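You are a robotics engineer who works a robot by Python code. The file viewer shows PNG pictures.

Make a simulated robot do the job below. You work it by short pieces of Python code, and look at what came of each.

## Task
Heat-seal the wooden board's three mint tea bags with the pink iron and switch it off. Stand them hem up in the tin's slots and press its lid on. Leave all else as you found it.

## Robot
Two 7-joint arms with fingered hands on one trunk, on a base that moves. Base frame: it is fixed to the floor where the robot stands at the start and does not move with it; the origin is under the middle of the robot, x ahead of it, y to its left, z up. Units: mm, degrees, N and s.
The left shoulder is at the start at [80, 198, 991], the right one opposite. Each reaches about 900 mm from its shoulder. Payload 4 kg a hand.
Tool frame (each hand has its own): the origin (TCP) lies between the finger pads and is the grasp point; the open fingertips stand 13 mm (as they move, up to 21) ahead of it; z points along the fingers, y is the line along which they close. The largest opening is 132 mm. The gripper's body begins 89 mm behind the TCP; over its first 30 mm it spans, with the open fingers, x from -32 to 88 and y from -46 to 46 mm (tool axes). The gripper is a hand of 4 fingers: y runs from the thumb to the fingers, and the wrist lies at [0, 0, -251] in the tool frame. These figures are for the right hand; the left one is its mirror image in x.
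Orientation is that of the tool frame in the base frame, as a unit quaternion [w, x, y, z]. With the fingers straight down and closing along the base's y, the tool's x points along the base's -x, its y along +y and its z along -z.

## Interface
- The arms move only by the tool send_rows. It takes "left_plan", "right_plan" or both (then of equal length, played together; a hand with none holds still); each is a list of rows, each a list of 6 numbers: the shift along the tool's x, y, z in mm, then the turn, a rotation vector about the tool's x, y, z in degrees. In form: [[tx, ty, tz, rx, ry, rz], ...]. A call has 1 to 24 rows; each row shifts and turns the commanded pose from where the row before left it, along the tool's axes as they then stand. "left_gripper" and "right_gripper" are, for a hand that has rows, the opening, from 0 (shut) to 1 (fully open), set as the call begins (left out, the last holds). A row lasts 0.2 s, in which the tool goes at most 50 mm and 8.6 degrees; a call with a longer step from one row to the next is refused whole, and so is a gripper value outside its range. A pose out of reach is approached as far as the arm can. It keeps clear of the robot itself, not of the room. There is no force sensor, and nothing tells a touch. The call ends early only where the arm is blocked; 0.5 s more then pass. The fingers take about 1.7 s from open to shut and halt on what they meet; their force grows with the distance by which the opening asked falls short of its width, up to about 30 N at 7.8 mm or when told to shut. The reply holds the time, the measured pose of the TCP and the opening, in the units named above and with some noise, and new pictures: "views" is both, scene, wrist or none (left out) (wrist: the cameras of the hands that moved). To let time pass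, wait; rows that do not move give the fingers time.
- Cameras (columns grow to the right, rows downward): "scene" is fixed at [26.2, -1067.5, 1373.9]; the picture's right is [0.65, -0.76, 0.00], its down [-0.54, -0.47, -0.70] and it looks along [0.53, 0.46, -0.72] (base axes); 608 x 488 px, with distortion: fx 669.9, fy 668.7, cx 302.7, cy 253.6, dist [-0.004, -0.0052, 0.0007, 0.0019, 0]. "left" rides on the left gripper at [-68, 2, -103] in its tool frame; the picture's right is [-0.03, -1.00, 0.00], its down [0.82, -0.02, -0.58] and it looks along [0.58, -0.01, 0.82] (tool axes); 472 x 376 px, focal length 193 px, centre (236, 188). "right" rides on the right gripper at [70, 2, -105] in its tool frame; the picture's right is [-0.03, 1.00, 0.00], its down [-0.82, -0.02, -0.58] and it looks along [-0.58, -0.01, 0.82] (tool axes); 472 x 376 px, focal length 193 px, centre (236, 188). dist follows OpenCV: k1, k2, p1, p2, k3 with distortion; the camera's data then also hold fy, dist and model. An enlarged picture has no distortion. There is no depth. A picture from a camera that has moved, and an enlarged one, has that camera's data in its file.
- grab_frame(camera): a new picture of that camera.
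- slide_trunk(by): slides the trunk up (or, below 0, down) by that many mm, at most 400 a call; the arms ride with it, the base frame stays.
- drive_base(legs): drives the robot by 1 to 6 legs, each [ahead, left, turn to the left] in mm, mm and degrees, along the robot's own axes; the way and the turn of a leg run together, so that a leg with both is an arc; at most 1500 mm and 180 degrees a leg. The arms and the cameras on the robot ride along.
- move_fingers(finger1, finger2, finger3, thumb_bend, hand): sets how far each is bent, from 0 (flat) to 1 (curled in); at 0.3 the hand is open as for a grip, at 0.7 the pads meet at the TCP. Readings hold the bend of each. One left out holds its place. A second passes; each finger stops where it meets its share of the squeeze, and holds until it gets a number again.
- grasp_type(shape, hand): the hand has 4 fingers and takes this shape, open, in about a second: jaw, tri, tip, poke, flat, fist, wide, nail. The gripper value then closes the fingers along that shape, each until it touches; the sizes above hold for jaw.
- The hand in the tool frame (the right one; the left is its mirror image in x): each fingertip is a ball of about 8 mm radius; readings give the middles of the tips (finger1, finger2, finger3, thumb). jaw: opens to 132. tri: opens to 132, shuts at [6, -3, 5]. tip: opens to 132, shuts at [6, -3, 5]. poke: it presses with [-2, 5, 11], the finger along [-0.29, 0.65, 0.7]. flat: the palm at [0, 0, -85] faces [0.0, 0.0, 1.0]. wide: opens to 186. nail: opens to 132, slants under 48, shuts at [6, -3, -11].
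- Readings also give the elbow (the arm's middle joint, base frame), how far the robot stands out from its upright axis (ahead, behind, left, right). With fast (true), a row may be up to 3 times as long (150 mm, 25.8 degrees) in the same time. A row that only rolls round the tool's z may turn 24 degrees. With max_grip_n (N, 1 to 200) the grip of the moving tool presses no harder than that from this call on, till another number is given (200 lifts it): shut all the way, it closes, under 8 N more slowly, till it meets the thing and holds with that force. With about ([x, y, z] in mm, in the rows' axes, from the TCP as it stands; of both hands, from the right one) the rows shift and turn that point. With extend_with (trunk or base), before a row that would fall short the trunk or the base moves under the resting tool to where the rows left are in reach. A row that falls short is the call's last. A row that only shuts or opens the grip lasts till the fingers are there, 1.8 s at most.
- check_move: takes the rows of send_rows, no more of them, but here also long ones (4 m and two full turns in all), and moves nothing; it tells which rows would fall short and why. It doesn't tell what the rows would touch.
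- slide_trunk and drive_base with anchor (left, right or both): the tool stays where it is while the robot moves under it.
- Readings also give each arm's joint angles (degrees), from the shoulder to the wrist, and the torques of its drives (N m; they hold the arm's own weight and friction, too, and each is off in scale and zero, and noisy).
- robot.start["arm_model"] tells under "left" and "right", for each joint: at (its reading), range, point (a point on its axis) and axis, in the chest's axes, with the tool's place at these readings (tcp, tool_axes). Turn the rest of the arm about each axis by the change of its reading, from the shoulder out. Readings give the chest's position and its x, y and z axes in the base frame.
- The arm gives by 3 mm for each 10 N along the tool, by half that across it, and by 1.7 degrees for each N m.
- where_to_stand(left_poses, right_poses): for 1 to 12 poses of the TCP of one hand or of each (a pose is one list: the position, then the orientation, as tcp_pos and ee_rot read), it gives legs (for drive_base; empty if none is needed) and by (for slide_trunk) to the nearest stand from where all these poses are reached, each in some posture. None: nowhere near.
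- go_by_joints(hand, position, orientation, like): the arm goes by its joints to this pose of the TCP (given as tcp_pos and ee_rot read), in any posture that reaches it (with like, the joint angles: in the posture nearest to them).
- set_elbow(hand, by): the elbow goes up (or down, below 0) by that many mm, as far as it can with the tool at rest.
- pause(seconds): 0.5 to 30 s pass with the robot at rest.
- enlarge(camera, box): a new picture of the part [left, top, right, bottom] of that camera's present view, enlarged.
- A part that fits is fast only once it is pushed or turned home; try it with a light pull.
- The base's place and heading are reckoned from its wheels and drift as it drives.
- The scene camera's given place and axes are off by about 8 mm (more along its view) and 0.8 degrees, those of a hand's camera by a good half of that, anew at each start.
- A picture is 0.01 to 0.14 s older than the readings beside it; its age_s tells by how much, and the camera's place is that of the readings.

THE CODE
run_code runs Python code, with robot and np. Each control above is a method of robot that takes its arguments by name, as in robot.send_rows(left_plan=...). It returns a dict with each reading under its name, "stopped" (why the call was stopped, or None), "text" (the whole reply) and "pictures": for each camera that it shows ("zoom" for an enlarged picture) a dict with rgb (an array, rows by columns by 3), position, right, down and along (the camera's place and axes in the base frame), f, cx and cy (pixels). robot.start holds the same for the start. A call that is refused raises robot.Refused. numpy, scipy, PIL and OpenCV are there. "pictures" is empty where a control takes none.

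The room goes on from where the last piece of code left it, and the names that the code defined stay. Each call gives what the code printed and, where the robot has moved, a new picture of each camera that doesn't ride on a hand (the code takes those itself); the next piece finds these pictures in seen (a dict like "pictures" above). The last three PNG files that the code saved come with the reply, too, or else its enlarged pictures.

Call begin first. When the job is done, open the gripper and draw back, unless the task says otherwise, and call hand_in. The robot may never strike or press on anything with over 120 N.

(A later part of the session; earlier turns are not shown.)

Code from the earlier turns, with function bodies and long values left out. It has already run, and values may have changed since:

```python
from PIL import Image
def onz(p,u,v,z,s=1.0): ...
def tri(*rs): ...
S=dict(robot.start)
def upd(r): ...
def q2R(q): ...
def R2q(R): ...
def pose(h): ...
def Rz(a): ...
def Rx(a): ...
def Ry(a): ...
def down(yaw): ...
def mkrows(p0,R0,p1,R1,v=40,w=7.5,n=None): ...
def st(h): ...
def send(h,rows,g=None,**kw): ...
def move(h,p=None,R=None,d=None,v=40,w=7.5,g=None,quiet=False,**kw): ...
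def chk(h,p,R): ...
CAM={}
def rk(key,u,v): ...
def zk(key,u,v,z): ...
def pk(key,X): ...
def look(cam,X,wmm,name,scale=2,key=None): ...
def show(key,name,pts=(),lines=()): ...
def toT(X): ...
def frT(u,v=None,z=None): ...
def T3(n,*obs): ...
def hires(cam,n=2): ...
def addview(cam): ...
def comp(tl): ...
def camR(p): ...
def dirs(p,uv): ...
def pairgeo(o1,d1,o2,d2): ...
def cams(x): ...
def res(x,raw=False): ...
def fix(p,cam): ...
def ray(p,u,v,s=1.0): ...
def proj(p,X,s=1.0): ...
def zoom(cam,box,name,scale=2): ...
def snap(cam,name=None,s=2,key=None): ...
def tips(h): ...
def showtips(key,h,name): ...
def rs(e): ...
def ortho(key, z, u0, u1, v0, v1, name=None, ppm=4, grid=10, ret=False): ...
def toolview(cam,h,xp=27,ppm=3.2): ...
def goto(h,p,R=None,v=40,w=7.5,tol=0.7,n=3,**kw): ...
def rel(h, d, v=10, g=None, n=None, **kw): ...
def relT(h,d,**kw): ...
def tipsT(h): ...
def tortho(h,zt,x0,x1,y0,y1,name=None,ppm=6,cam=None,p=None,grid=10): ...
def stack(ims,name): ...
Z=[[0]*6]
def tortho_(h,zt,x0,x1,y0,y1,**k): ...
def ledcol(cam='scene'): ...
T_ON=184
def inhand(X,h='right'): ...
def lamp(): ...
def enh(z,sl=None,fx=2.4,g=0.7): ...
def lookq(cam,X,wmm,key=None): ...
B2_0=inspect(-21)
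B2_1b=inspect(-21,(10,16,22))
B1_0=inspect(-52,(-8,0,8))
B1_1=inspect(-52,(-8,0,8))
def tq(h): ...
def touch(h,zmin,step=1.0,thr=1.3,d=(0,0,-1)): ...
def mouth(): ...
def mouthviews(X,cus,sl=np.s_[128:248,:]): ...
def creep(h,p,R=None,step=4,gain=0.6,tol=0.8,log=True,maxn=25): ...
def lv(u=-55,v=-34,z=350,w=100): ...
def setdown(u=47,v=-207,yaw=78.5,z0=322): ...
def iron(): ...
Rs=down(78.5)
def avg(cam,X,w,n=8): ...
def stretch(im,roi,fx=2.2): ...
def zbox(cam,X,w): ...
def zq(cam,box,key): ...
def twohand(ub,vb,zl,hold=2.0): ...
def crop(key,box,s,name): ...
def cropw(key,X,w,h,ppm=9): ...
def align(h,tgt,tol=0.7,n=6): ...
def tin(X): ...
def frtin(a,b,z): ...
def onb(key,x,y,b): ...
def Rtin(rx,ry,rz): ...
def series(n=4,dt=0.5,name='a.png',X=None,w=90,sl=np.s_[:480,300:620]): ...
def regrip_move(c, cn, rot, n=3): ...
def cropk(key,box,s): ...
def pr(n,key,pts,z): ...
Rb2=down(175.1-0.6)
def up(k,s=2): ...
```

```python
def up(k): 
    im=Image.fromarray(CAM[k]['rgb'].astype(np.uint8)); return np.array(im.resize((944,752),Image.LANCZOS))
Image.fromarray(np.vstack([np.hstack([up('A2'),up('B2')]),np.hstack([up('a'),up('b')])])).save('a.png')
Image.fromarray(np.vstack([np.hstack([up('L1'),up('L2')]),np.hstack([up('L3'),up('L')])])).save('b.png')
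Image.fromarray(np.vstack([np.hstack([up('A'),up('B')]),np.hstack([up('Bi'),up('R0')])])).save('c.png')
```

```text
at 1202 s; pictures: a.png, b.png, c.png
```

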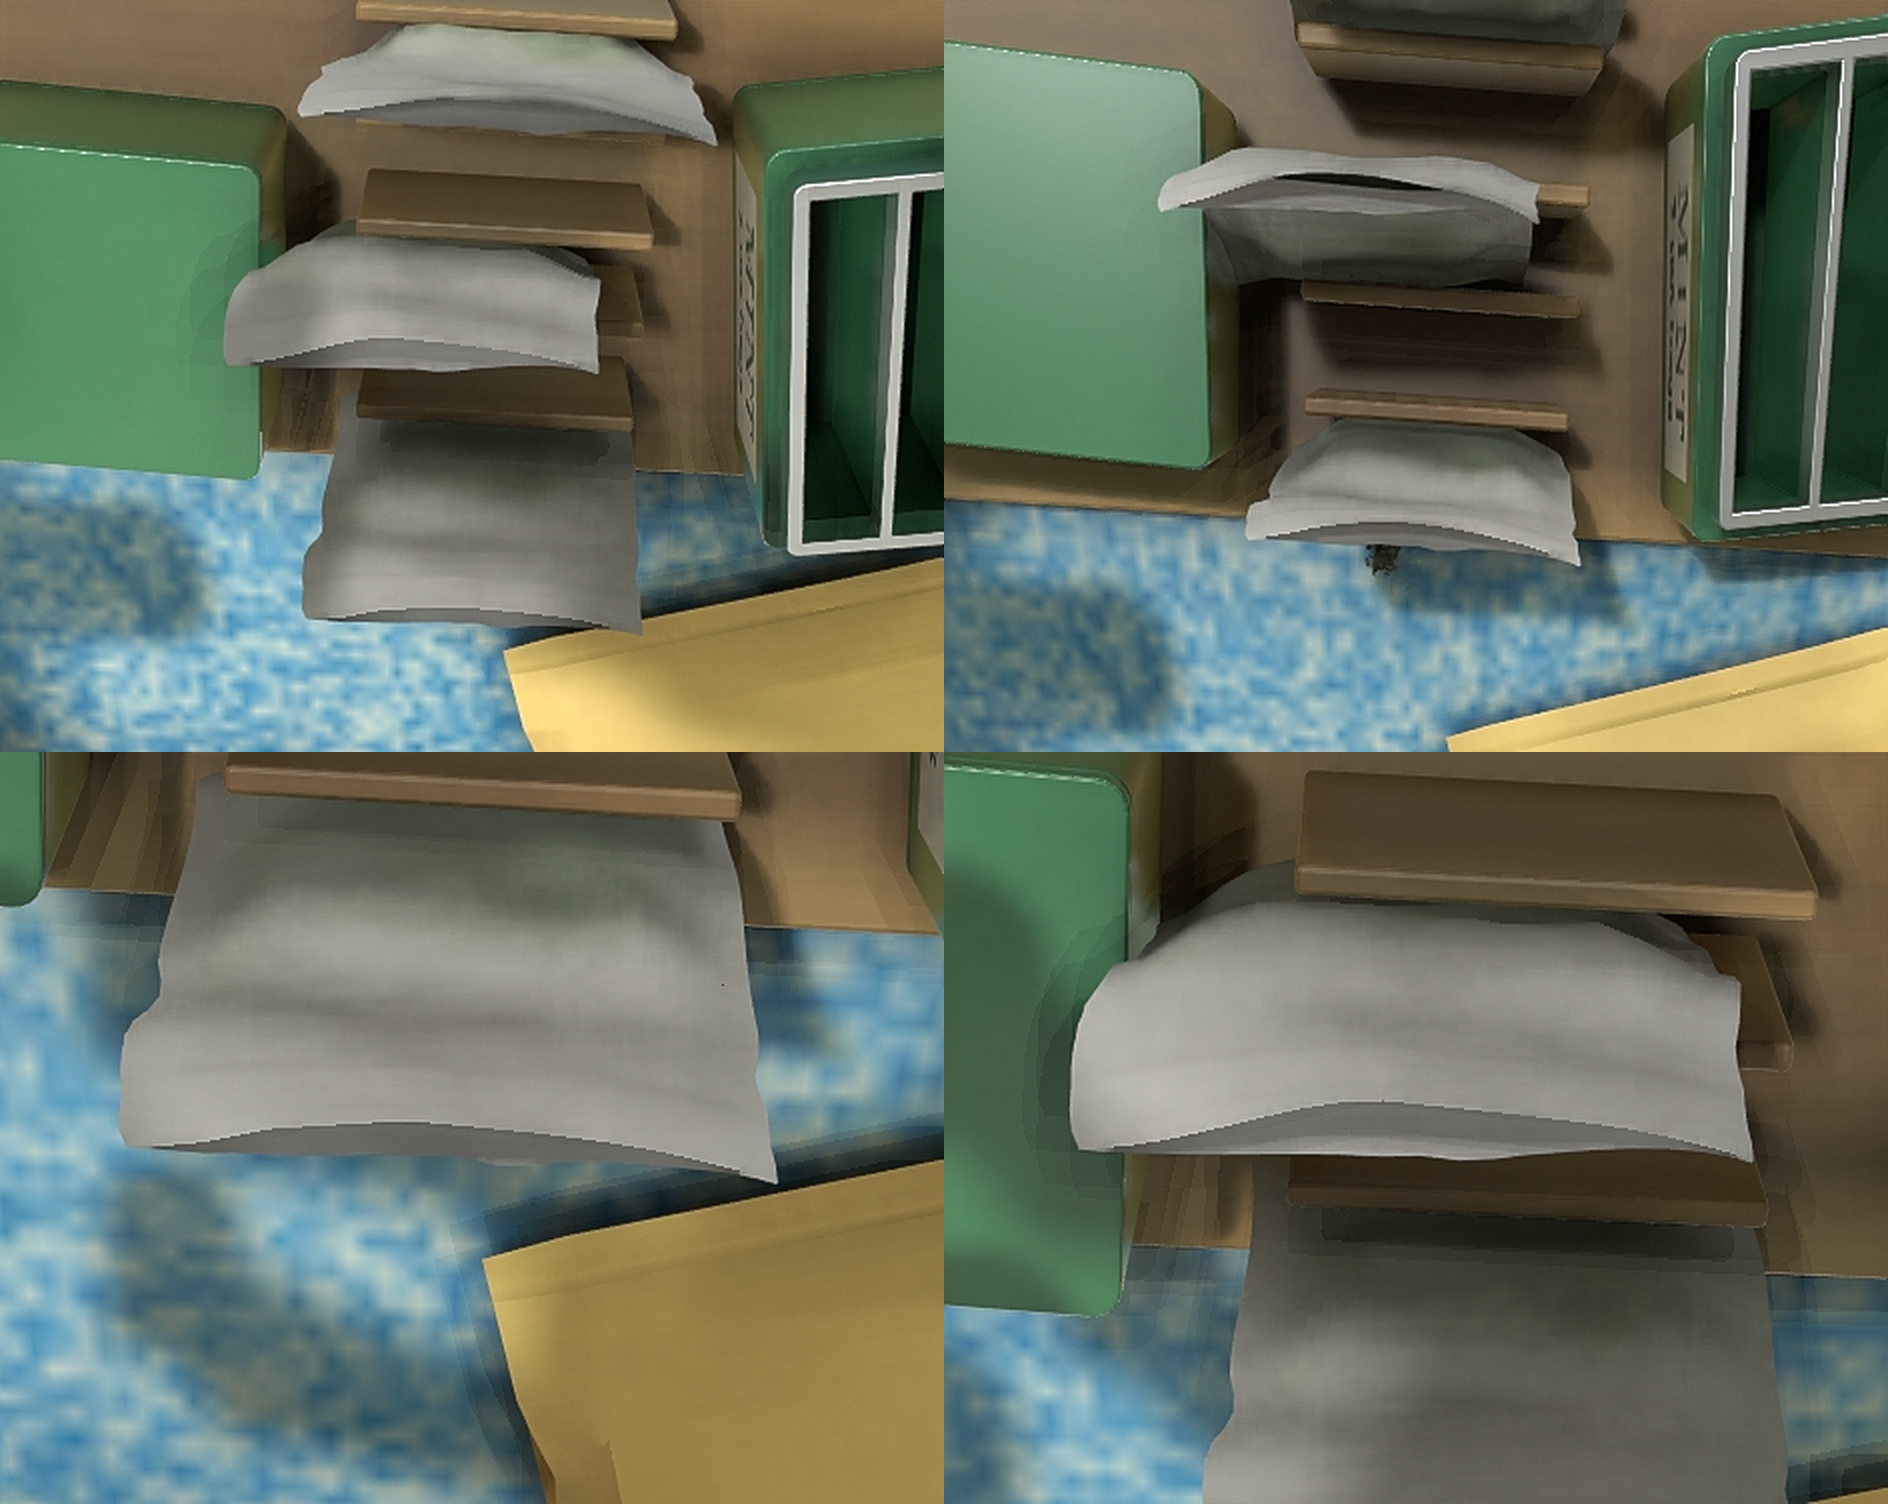

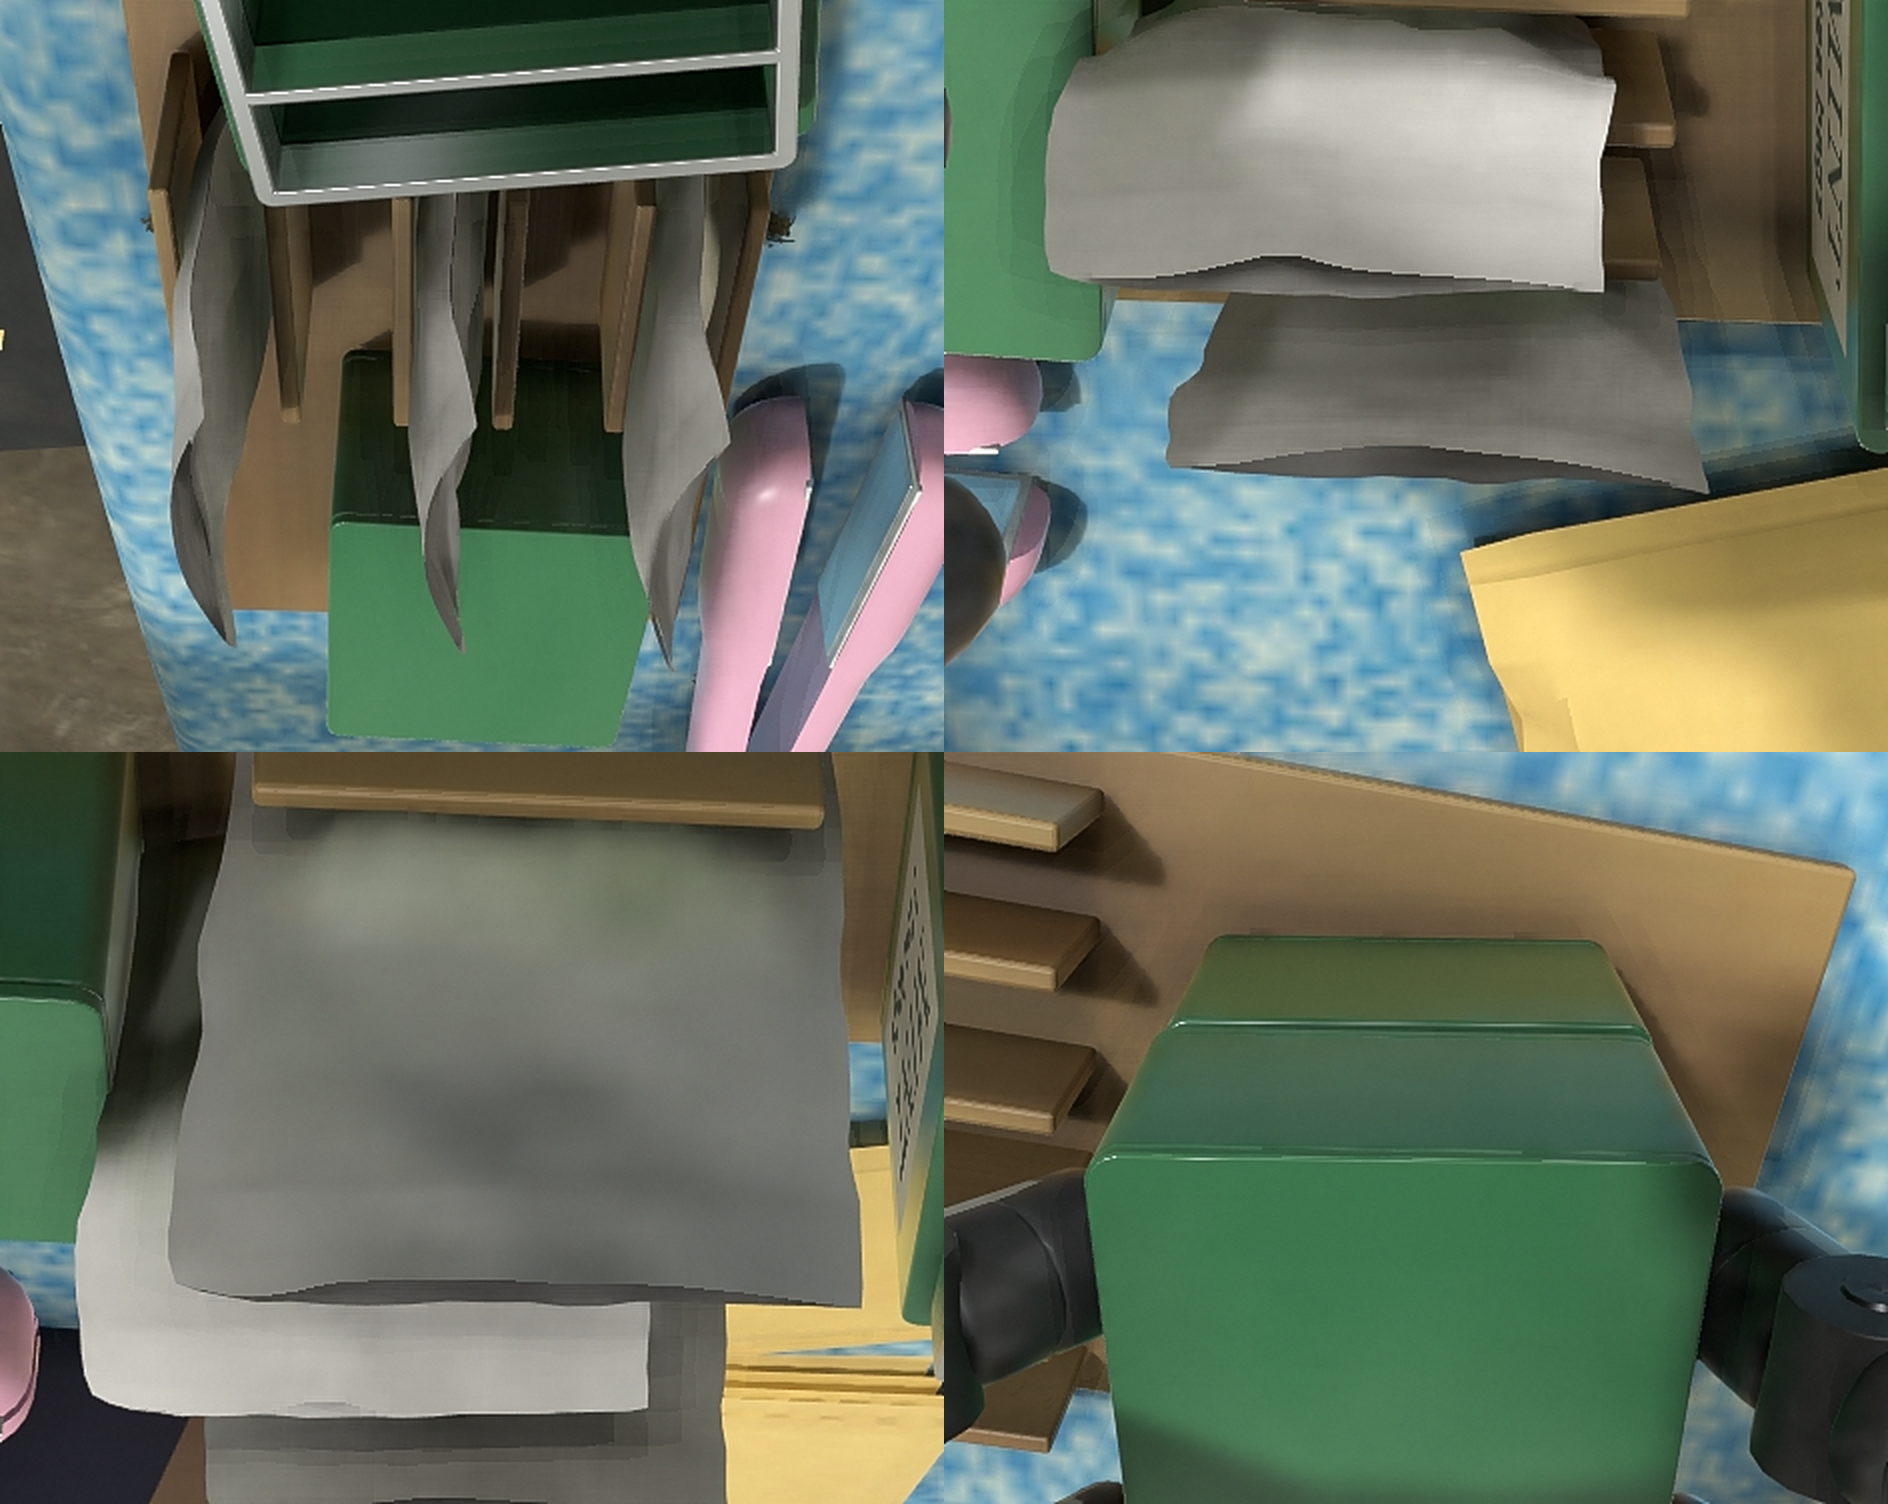

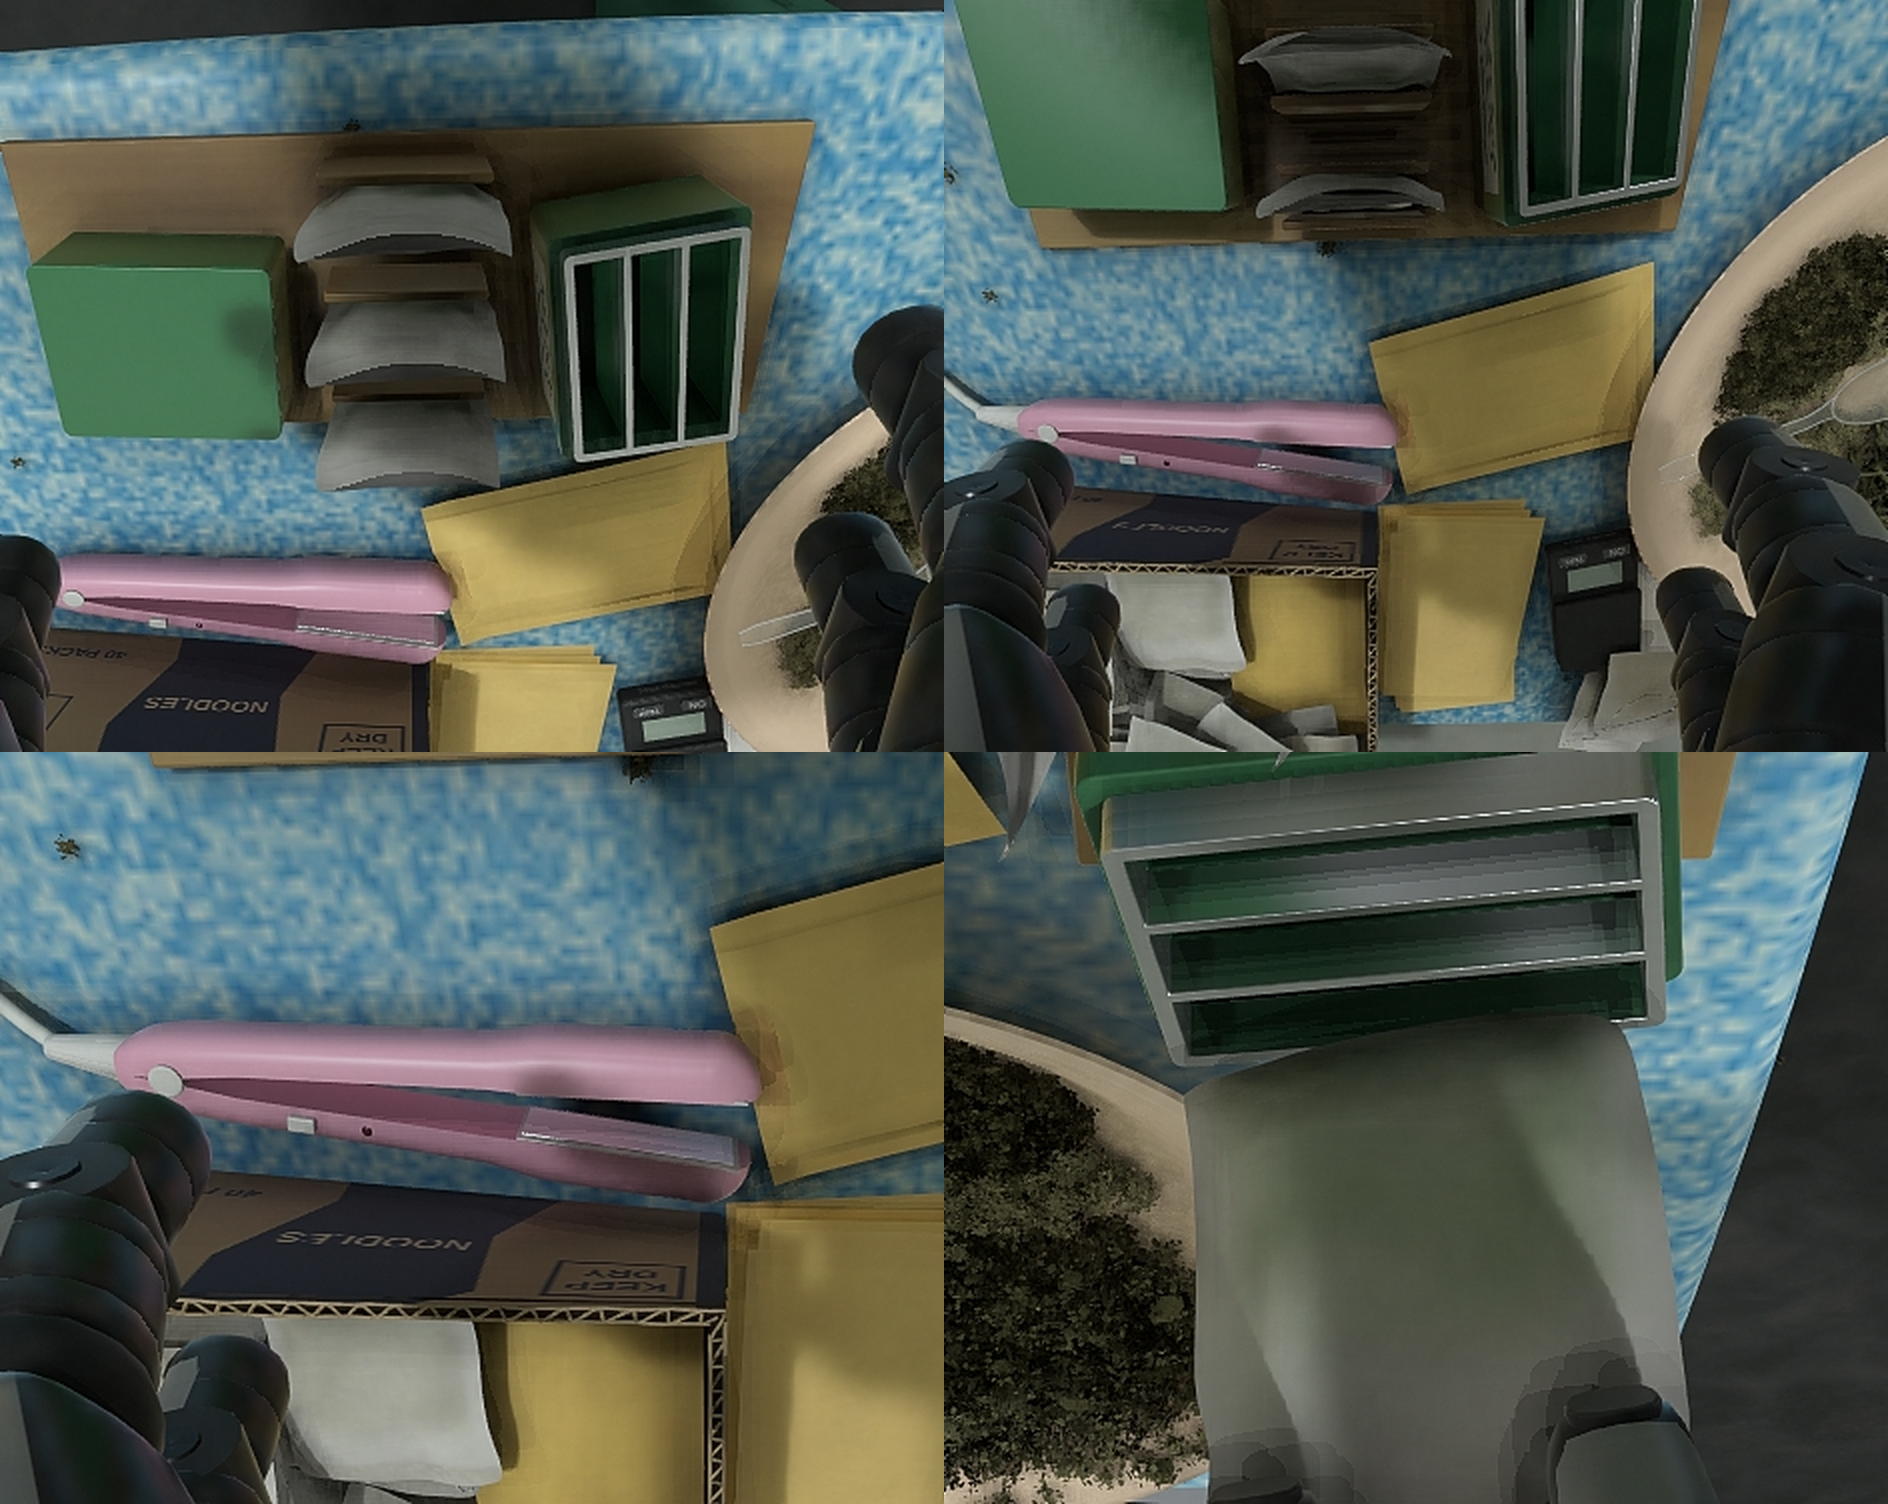

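```python
import linecache
out=[]
for i in range(1,187):
    ls=linecache.getlines(f'code{i}')
    s_=''.join(ls)
    out.append((i,len(s_),'twohand' in s_, 'lamp' in s_))
print([(i,n) for i,n,a_,b_ in out if a_]); print([(i,n) for i,n,a_,b_ in out if b_])
print(sum(n for i,n,a_,b_ in out))
```

```text
[(89, 1314), (90, 257)]
[(38, 513), (119, 494), (124, 461), (128, 759)]
104493
at 1202 s; pictures: none, as the robot has not moved
```

```python
send('left',Z*2,g=0.55,max_grip_n=200)
print(S['left_opening'])
rel('left',[0,0,42],v=10)
send('left',Z*2,g=0.08)
print(S['left_opening'],S['left_fingertips'])
goto('left',frtin(1.0,0,386),Rb2,v=10,n=1)
print(tin(pose('left')[0]), tq('left').sum())
look('left',frtin(-5,0,355),110,'l1.png')
look('right',frtin(0,-24,345),110,'r1.png')
```

```text
71.4
10.5 [[-17.8, 11.2, 5.1], [17.5, 12.5, 5.8], [18.1, -11.6, 4.6], [-17.6, -12.9, 5.0]]
left t=1208.0 p [720.9 113.1 384.5] z [0.002, -0.004, -1.0] yaw 174.3 open 11.0 J [-25.4, 13.6, 12.7, 82.2, 127.3, 138.5, 56.8]
   err [ 0.1  0.2 -1.5] T [-18.5  45.3 384.5]
[  1.1   0.2 384.5] 27.759999999999998
at 1208 s; pictures: scene, l1.png, r1.png
```

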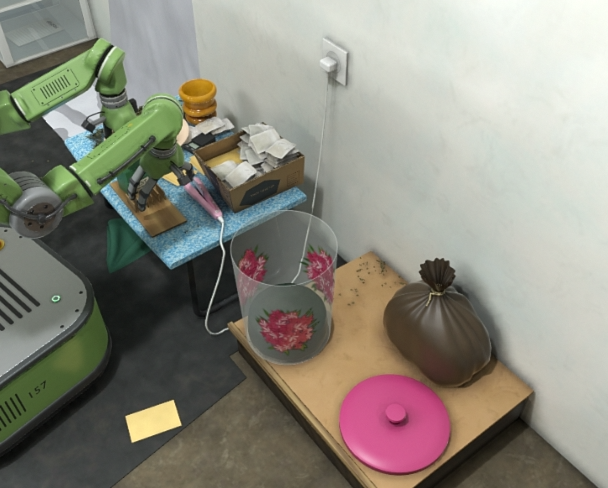

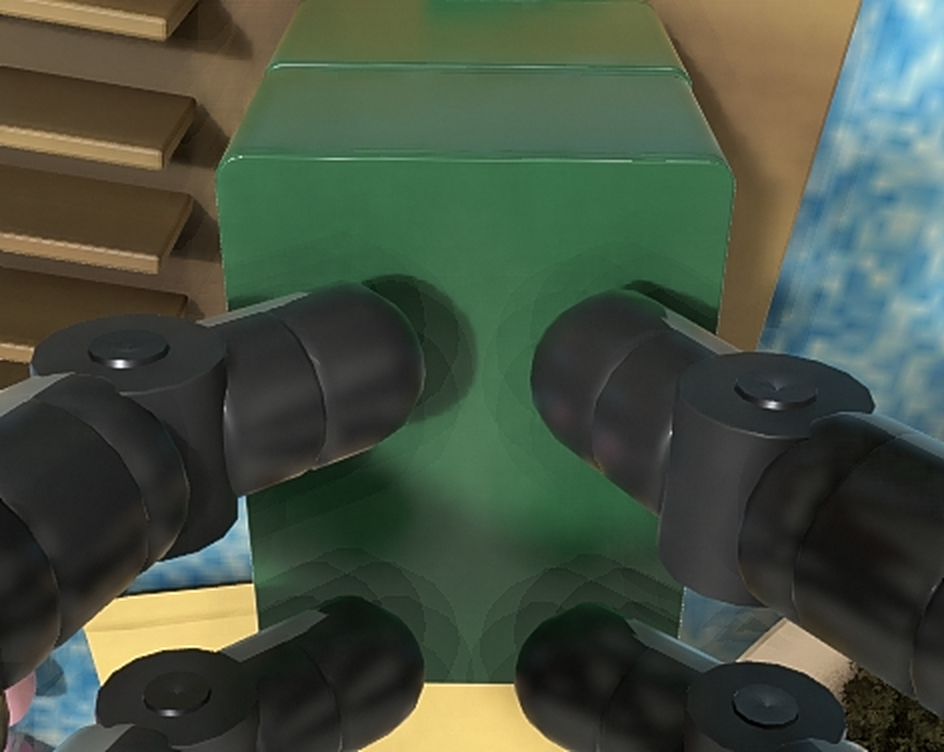

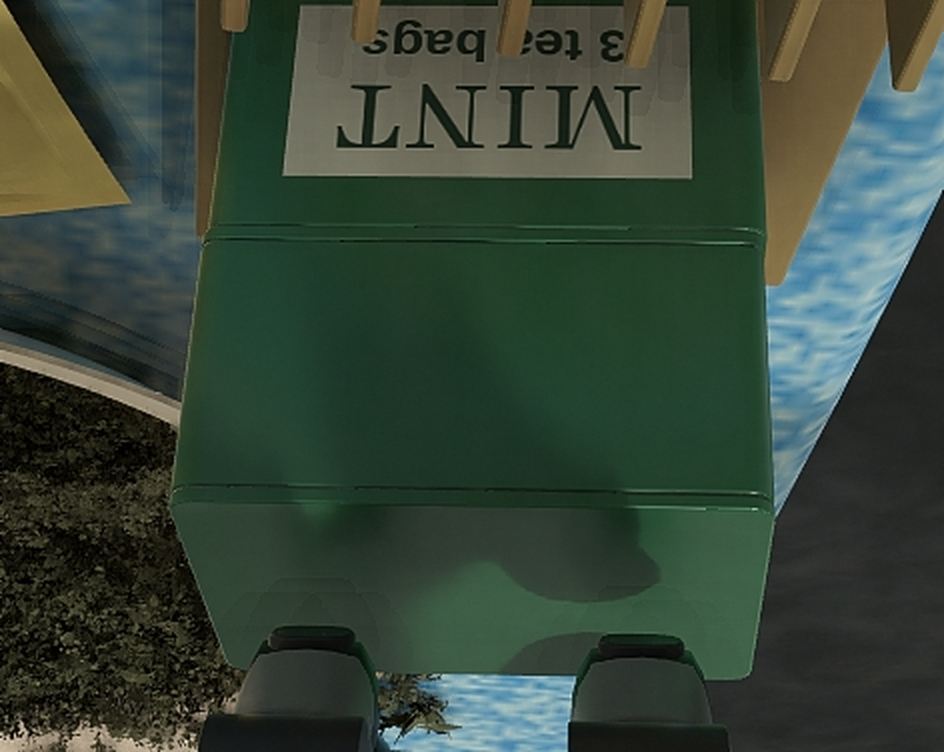

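```python
send('left',Z*2,g=0)
base=np.mean([ (upd(robot.pause(seconds=0.5)), tq('left').sum())[1] for i in range(2)])
print('base',base)
n_=0
for i in range(18):
    send('left',[[0,0,1.5,0,0,0]]); n_+=1
    d_=base-tq('left').sum()
    print(np.round(tin(pose('left')[0]),1), round(d_,1), S['left_fingertips'][0], S.get('stopped'))
    if d_>21 or S.get('stopped'): break
upd(robot.pause(seconds=1.0)); print(base-tq('left').sum())
look('left',frtin(-5,0,355),110,'l1.png')
look('right',frtin(0,-24,345),110,'r1.png')
```

```text
base 28.050000000000004
[  1.2  -0.5 384.2] 0.2 [-17.6, 3.5, 3.9] None
[  1.7   0.4 382.7] 0.1 [-17.6, 3.5, 3.9] None
[  1.4   1.6 381.2] -0.3 [-17.6, 3.5, 3.9] None
[  0.9   0.5 379.4] -0.4 [-17.6, 3.5, 3.9] None
[  1.3  -0.1 379.1] 0.3 [-17.6, 3.5, 3.9] None
[  1.6  -0.1 377.3] -0.3 [-17.6, 3.5, 3.9] None
[  0.9   1.2 376.2] 0.3 [-17.6, 3.5, 3.9] None
[  0.9   1.4 376.1] 3.7 [-17.6, 3.5, 3.9] None
[  1.4   1.2 375.9] 4.3 [-17.6, 3.5, 3.9] None
[  2.1   1.1 375.8] 8.4 [-17.6, 3.5, 3.9] None
[  2.3   1.  375.7] 9.9 [-17.6, 3.5, 3.9] None
[  2.3   0.8 375.6] 14.3 [-17.6, 3.5, 3.9] None
[  2.3   0.8 375.6] 14.1 [-17.6, 3.5, 3.9] None
[  2.6   0.8 375.6] 16.9 [-17.6, 3.5, 3.9] None
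[  1.2  -0.3 374.8] 17.7 [-17.6, 3.5, 3.9] None
[  1.4  -0.3 374.8] 18.4 [-17.6, 3.5, 3.9] None
[  1.5  -0.6 374.7] 21.4 [-17.6, 3.5, 3.9] None
20.870000000000005
at 1220 s; pictures: scene, l1.png, r1.png
```

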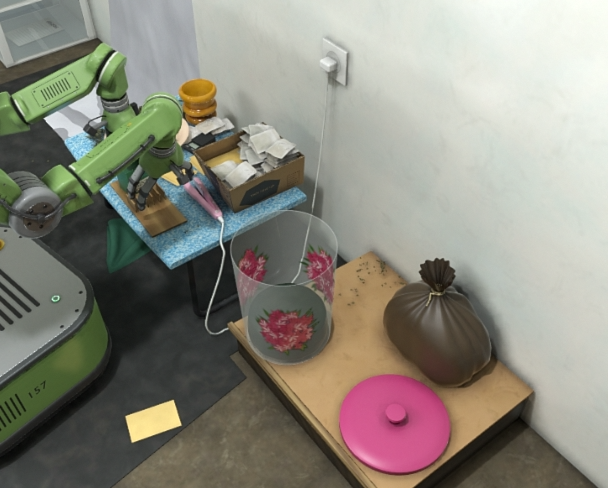

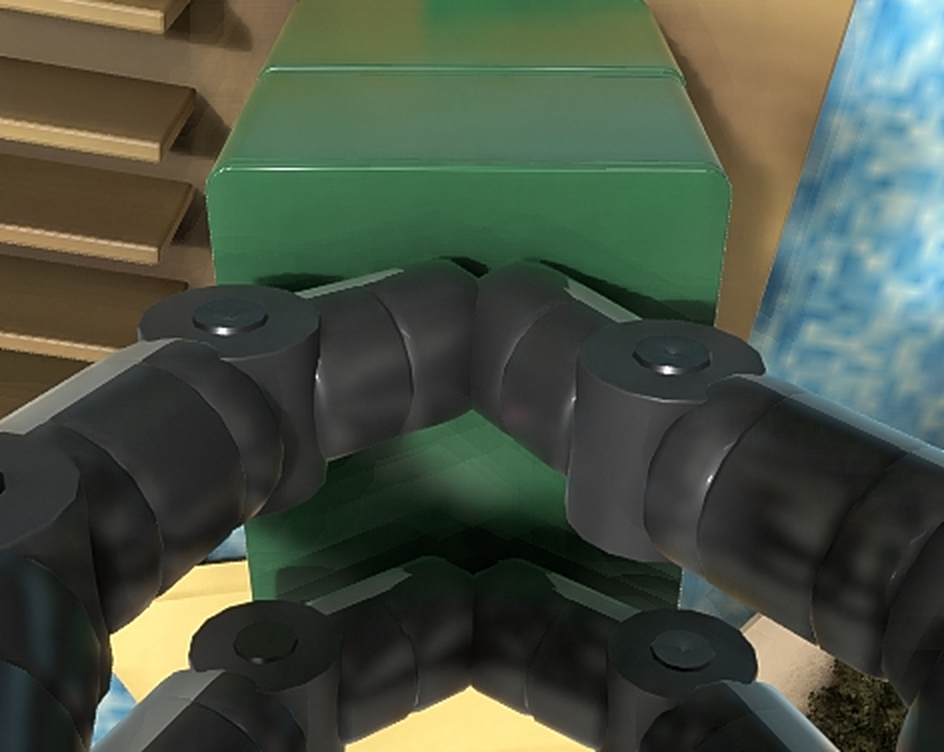

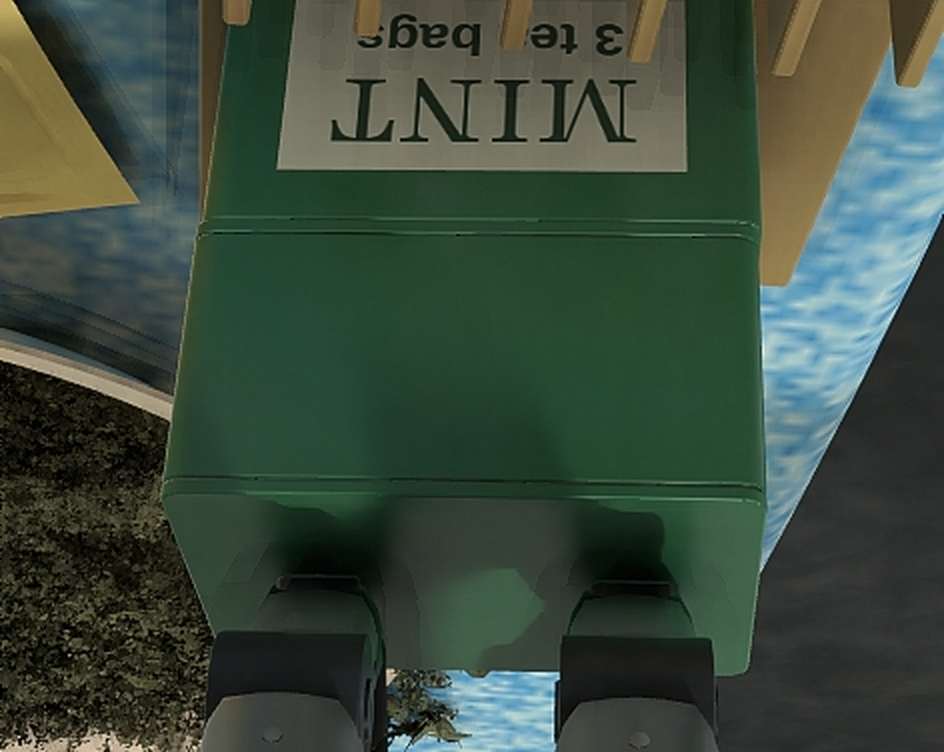

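```python
send('left',[[0,0,-5,0,0,0]]*6)
print(tin(pose('left')[0]), tq('left').sum())
send('left',Z*2,g=0.55)
goto('left',frtin(2.0,0,380),Rb2,v=10,n=1)
rel('left',[0,0,-27],v=7)
print(tin(pose('left')[0]), tq('left').sum())
send('left',Z*2,g=0,max_grip_n=7); upd(robot.pause(seconds=1.5)); print(S['left_opening'],S['left_fingertips'])
look('right',frtin(0,-24,325),110,'r0.png')
send('left',[[0,0,-1.5,0,0,0]]*4); print(tin(pose('left')[0]), tq('left').sum())
look('right',frtin(0,-24,325),110,'r1.png')
look('left',frtin(-30,0,315),110,'l1.png')
```

```text
[  1.7   0.  390.6] 27.979999999999997
left t=1223.4 p [721.8 113.4 380. ] z [-0.0, -0.002, -1.0] yaw 174.4 open 72.1 J [-25.3, 13.8, 12.1, 81.7, 128.3, 136.9, 57.8]
   err [-0.   0.5  0. ] T [-17.7  45.8 380. ]
[  2.1   1.6 352.9] 27.48
48.8 [[-18.2, 31.8, 5.8], [18.1, 32.1, 5.3], [18.0, -32.2, 4.8], [-17.7, -32.3, 5.0]]
[  0.2   1.  359. ] 28.99
at 1228 s; pictures: scene, r0.png, r1.png, l1.png
```

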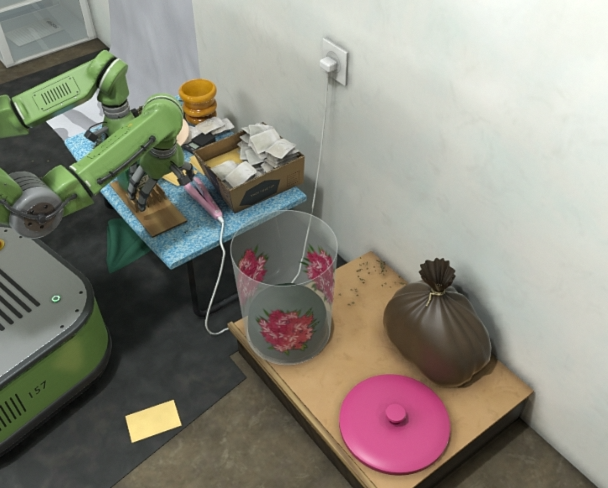

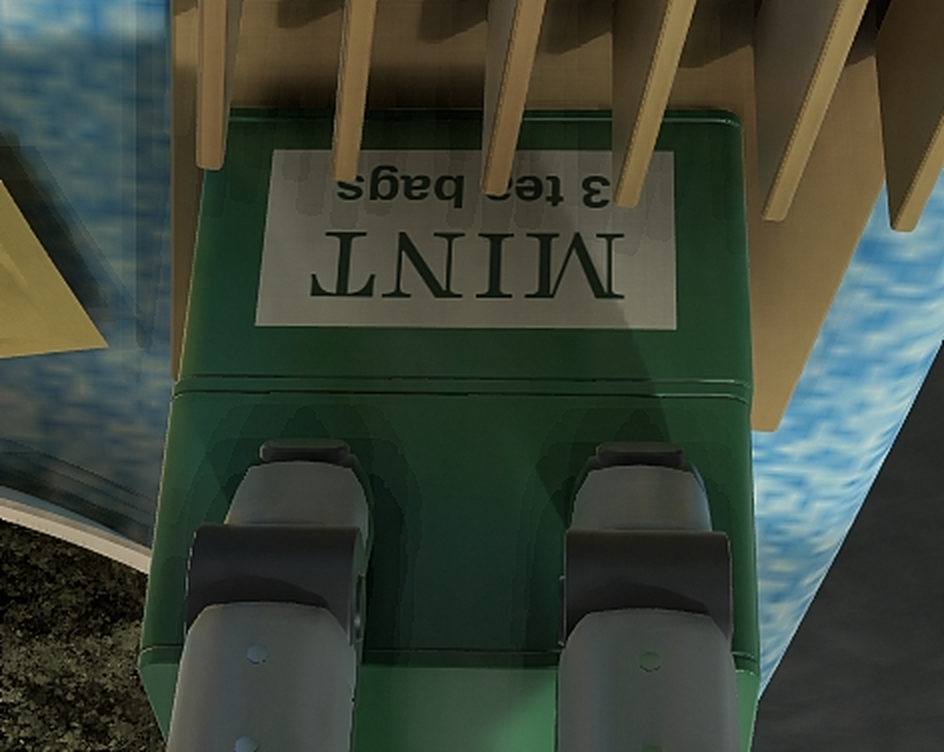

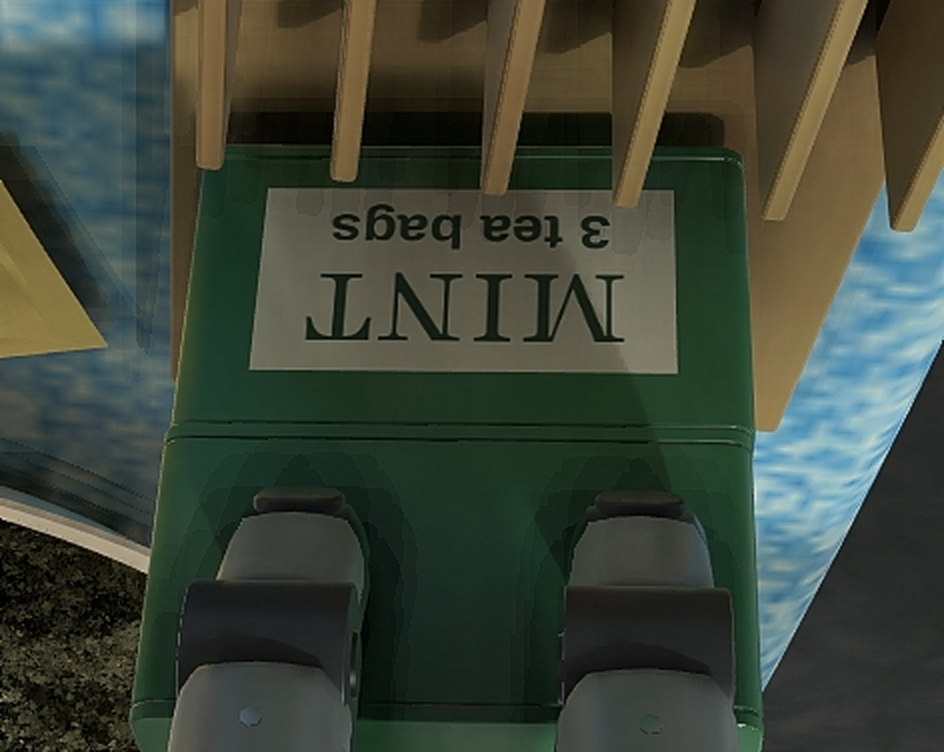

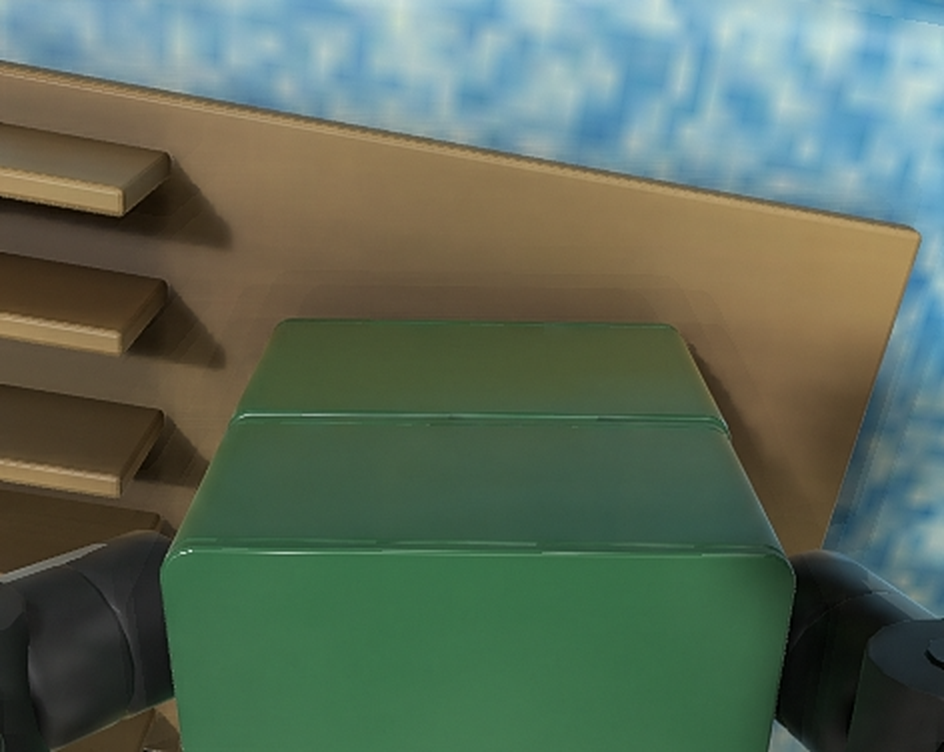

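```python
send('left',[[0,0,1.1,0,0,0]]*6); print(tin(pose('left')[0]), tq('left').sum())
look('right',frtin(0,-24,325),110,'r0.png')
send('left',Z*2,g=0.6,max_grip_n=200); upd(robot.pause(seconds=0.5))
rel('left',[0,0,50],v=10)
rel('left',[0,0,60],v=30,g=1)
look('right',frtin(0,-24,325),110,'r1.png')
st('left'); st('right')
look('left',frT(0,-30,300),400,'l1.png')
```

```text
[  2.7   1.2 353.5] 28.880000000000003
left t=1234.2 p [719.1 111.9 462.5] z [0.002, -0.002, -1.0] yaw 174.4 open 125.2 J [-25.5, 8.0, 32.2, 78.0, 106.4, 163.3, 36.0]
right t=1234.2 p [695.4 -40.  384.1] z [0.074, 0.333, -0.94] yaw 84.6 open 117.8 J [5.3, -17.6, 44.5, 77.7, 155.5, 126.1, -40.3]
at 1234 s; pictures: scene, r0.png, r1.png, l1.png
```

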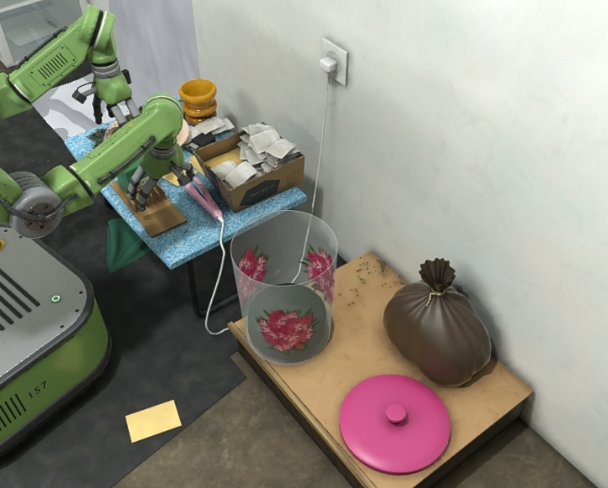

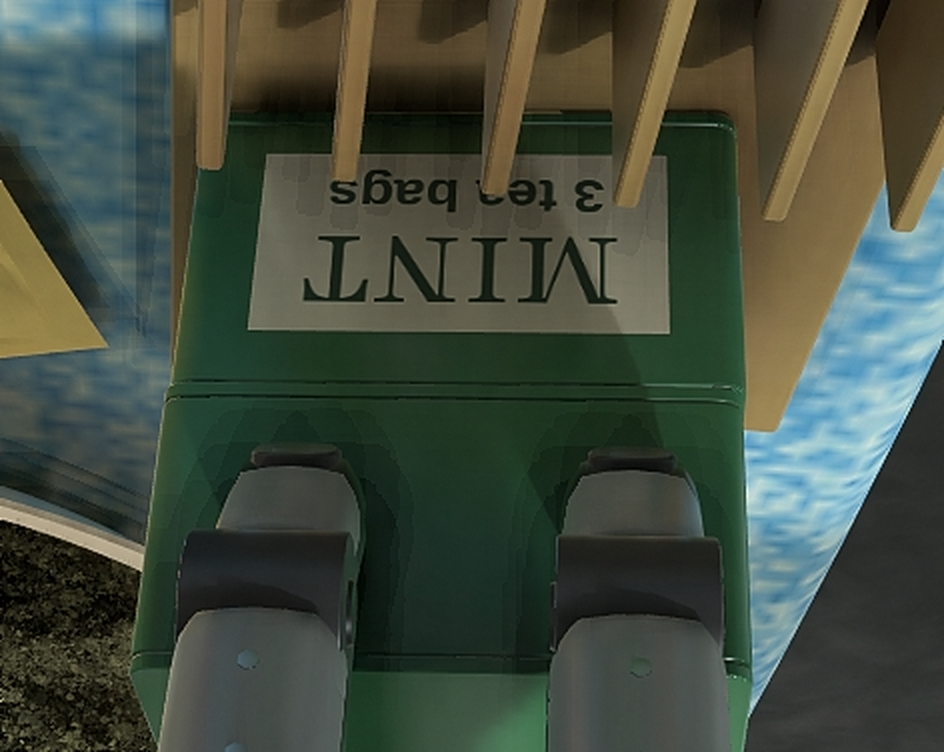

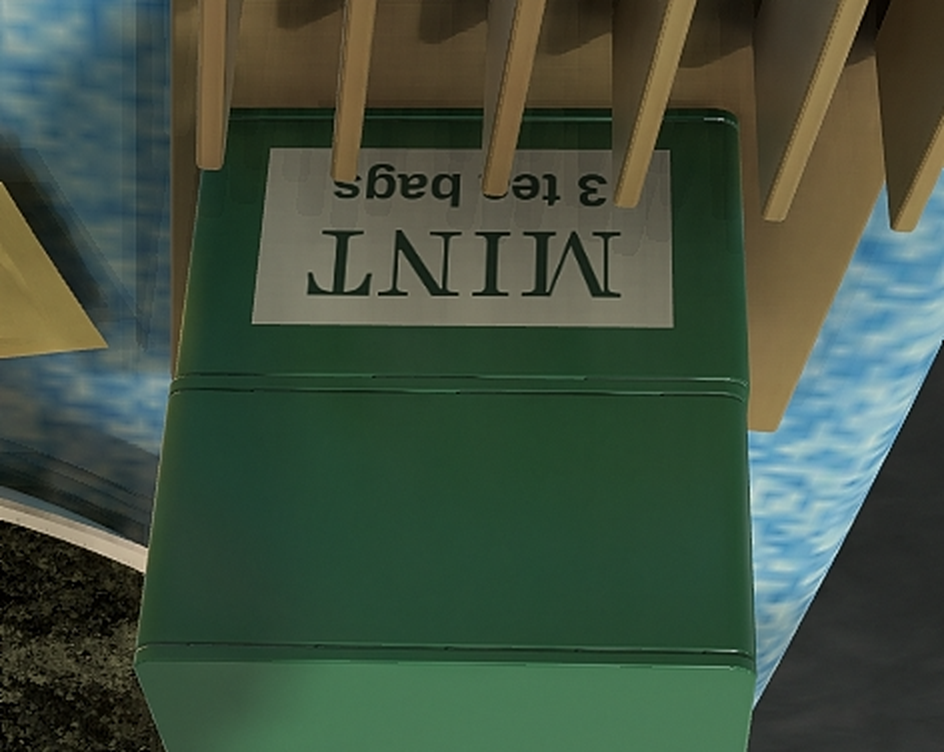

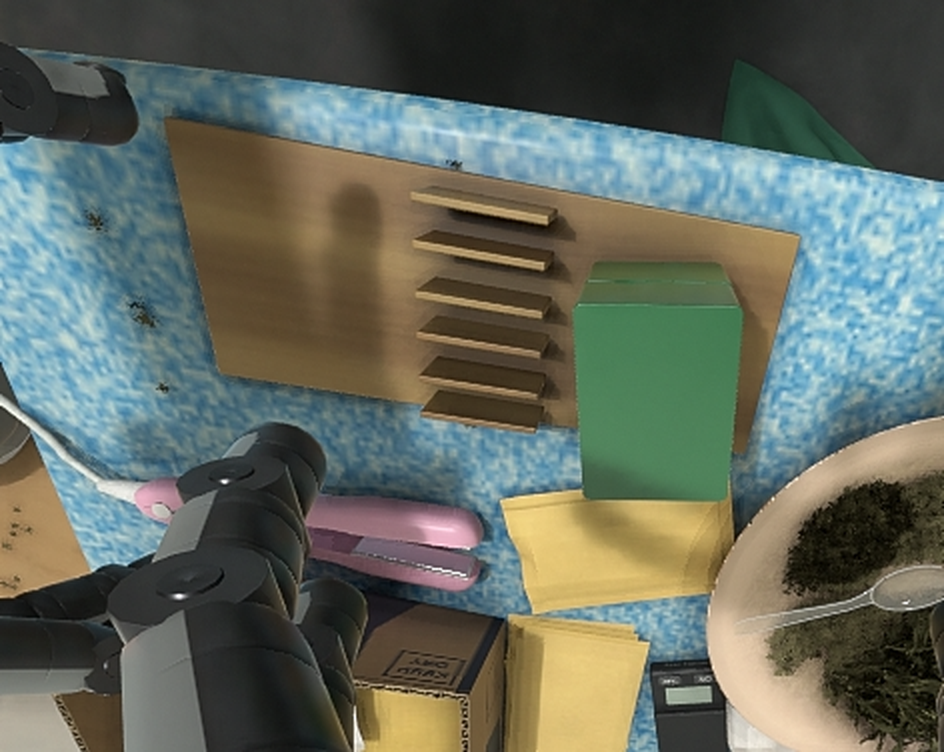

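```python
move('right',p=frT(-5,-190,450),R=Rs,v=20,g=1)
look('right',frT(92,-135,297),120,'r1.png')
move('left',p=frT(-120,130,540),v=30)
move('right',p=frT(-130,-230,540),v=30)
upd(robot.pause(seconds=2))
look('scene',frT(60,-40,320),480,'s1.png',scale=1.6,key='Sfin')
im=Image.fromarray(CAM['z3']['rgb']).resize((972,777),Image.LANCZOS); im.save('a.png')
```

```text
right t=1236.1 p [ 688.8 -119.5  450.1] z [0.003, -0.0, -1.0] yaw 78.6 open 131.6 J [4.6, -22.3, 64.8, 70.1, 120.5, 147.3, -52.5]
left t=1237.7 p [640.9 218.6 541.3] z [0.004, -0.004, -1.0] yaw 174.4 open 130.7 J [-14.8, -38.8, 91.1, 66.3, 105.2, 164.8, 24.1]
  POS ERR [2.6 2.3 1.3]
STOPPED: stopped in row 3 (right hand): the arm was blocked (arm near the robot's body); the commanded pose is now the measured one
time: 1239.0
left_tcp_pos: [641.2, 218.5, 540.9]
left_ee_rot: [0.001, 0.999, -0.05, 0.001]
left_opening: 130.7
left_shape: jaw
left_bend: [0.3, 0.3, 0.3, 0.31]
left_fingertips: [[-17.8, 73.8, 6.3], [18.1, 73.6, 4.6], [19.0, -74.2, 6.7], [-18.1, -74.0, 5.8]]
left_joint angles: [-14.9, -39.4, 93.1, 64.7, 105.0, 164.8, 24.0]
left_joint torques: [0.71, 5.72, 11.0, 6.01, 0.03, -0.01, 0.15]
left_elbow: [367.2, 292.0, 676.4]
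right_tcp_pos: [659.6, -122.4, 471.1]
right_ee_rot: [0.003, -0.633, 0.774, 0.0]
right_opening: 131.6
right_shape: jaw
right_bend: [0.3, 0.3, 0.3, 0.3]
right_fingertips: [[18.0, 7
right t=1239.0 p [ 659.6 -122.4  471.1] z [0.005, 0.004, -1.0] yaw 78.6 open 131.6 J [5.6, -29.8, 68.9, 76.1, 115.9, 152.9, -58.1]
  POS ERR [102.8  12.1 -68.9]
at 1241 s; pictures: scene, r1.png, s1.png, a.png
```

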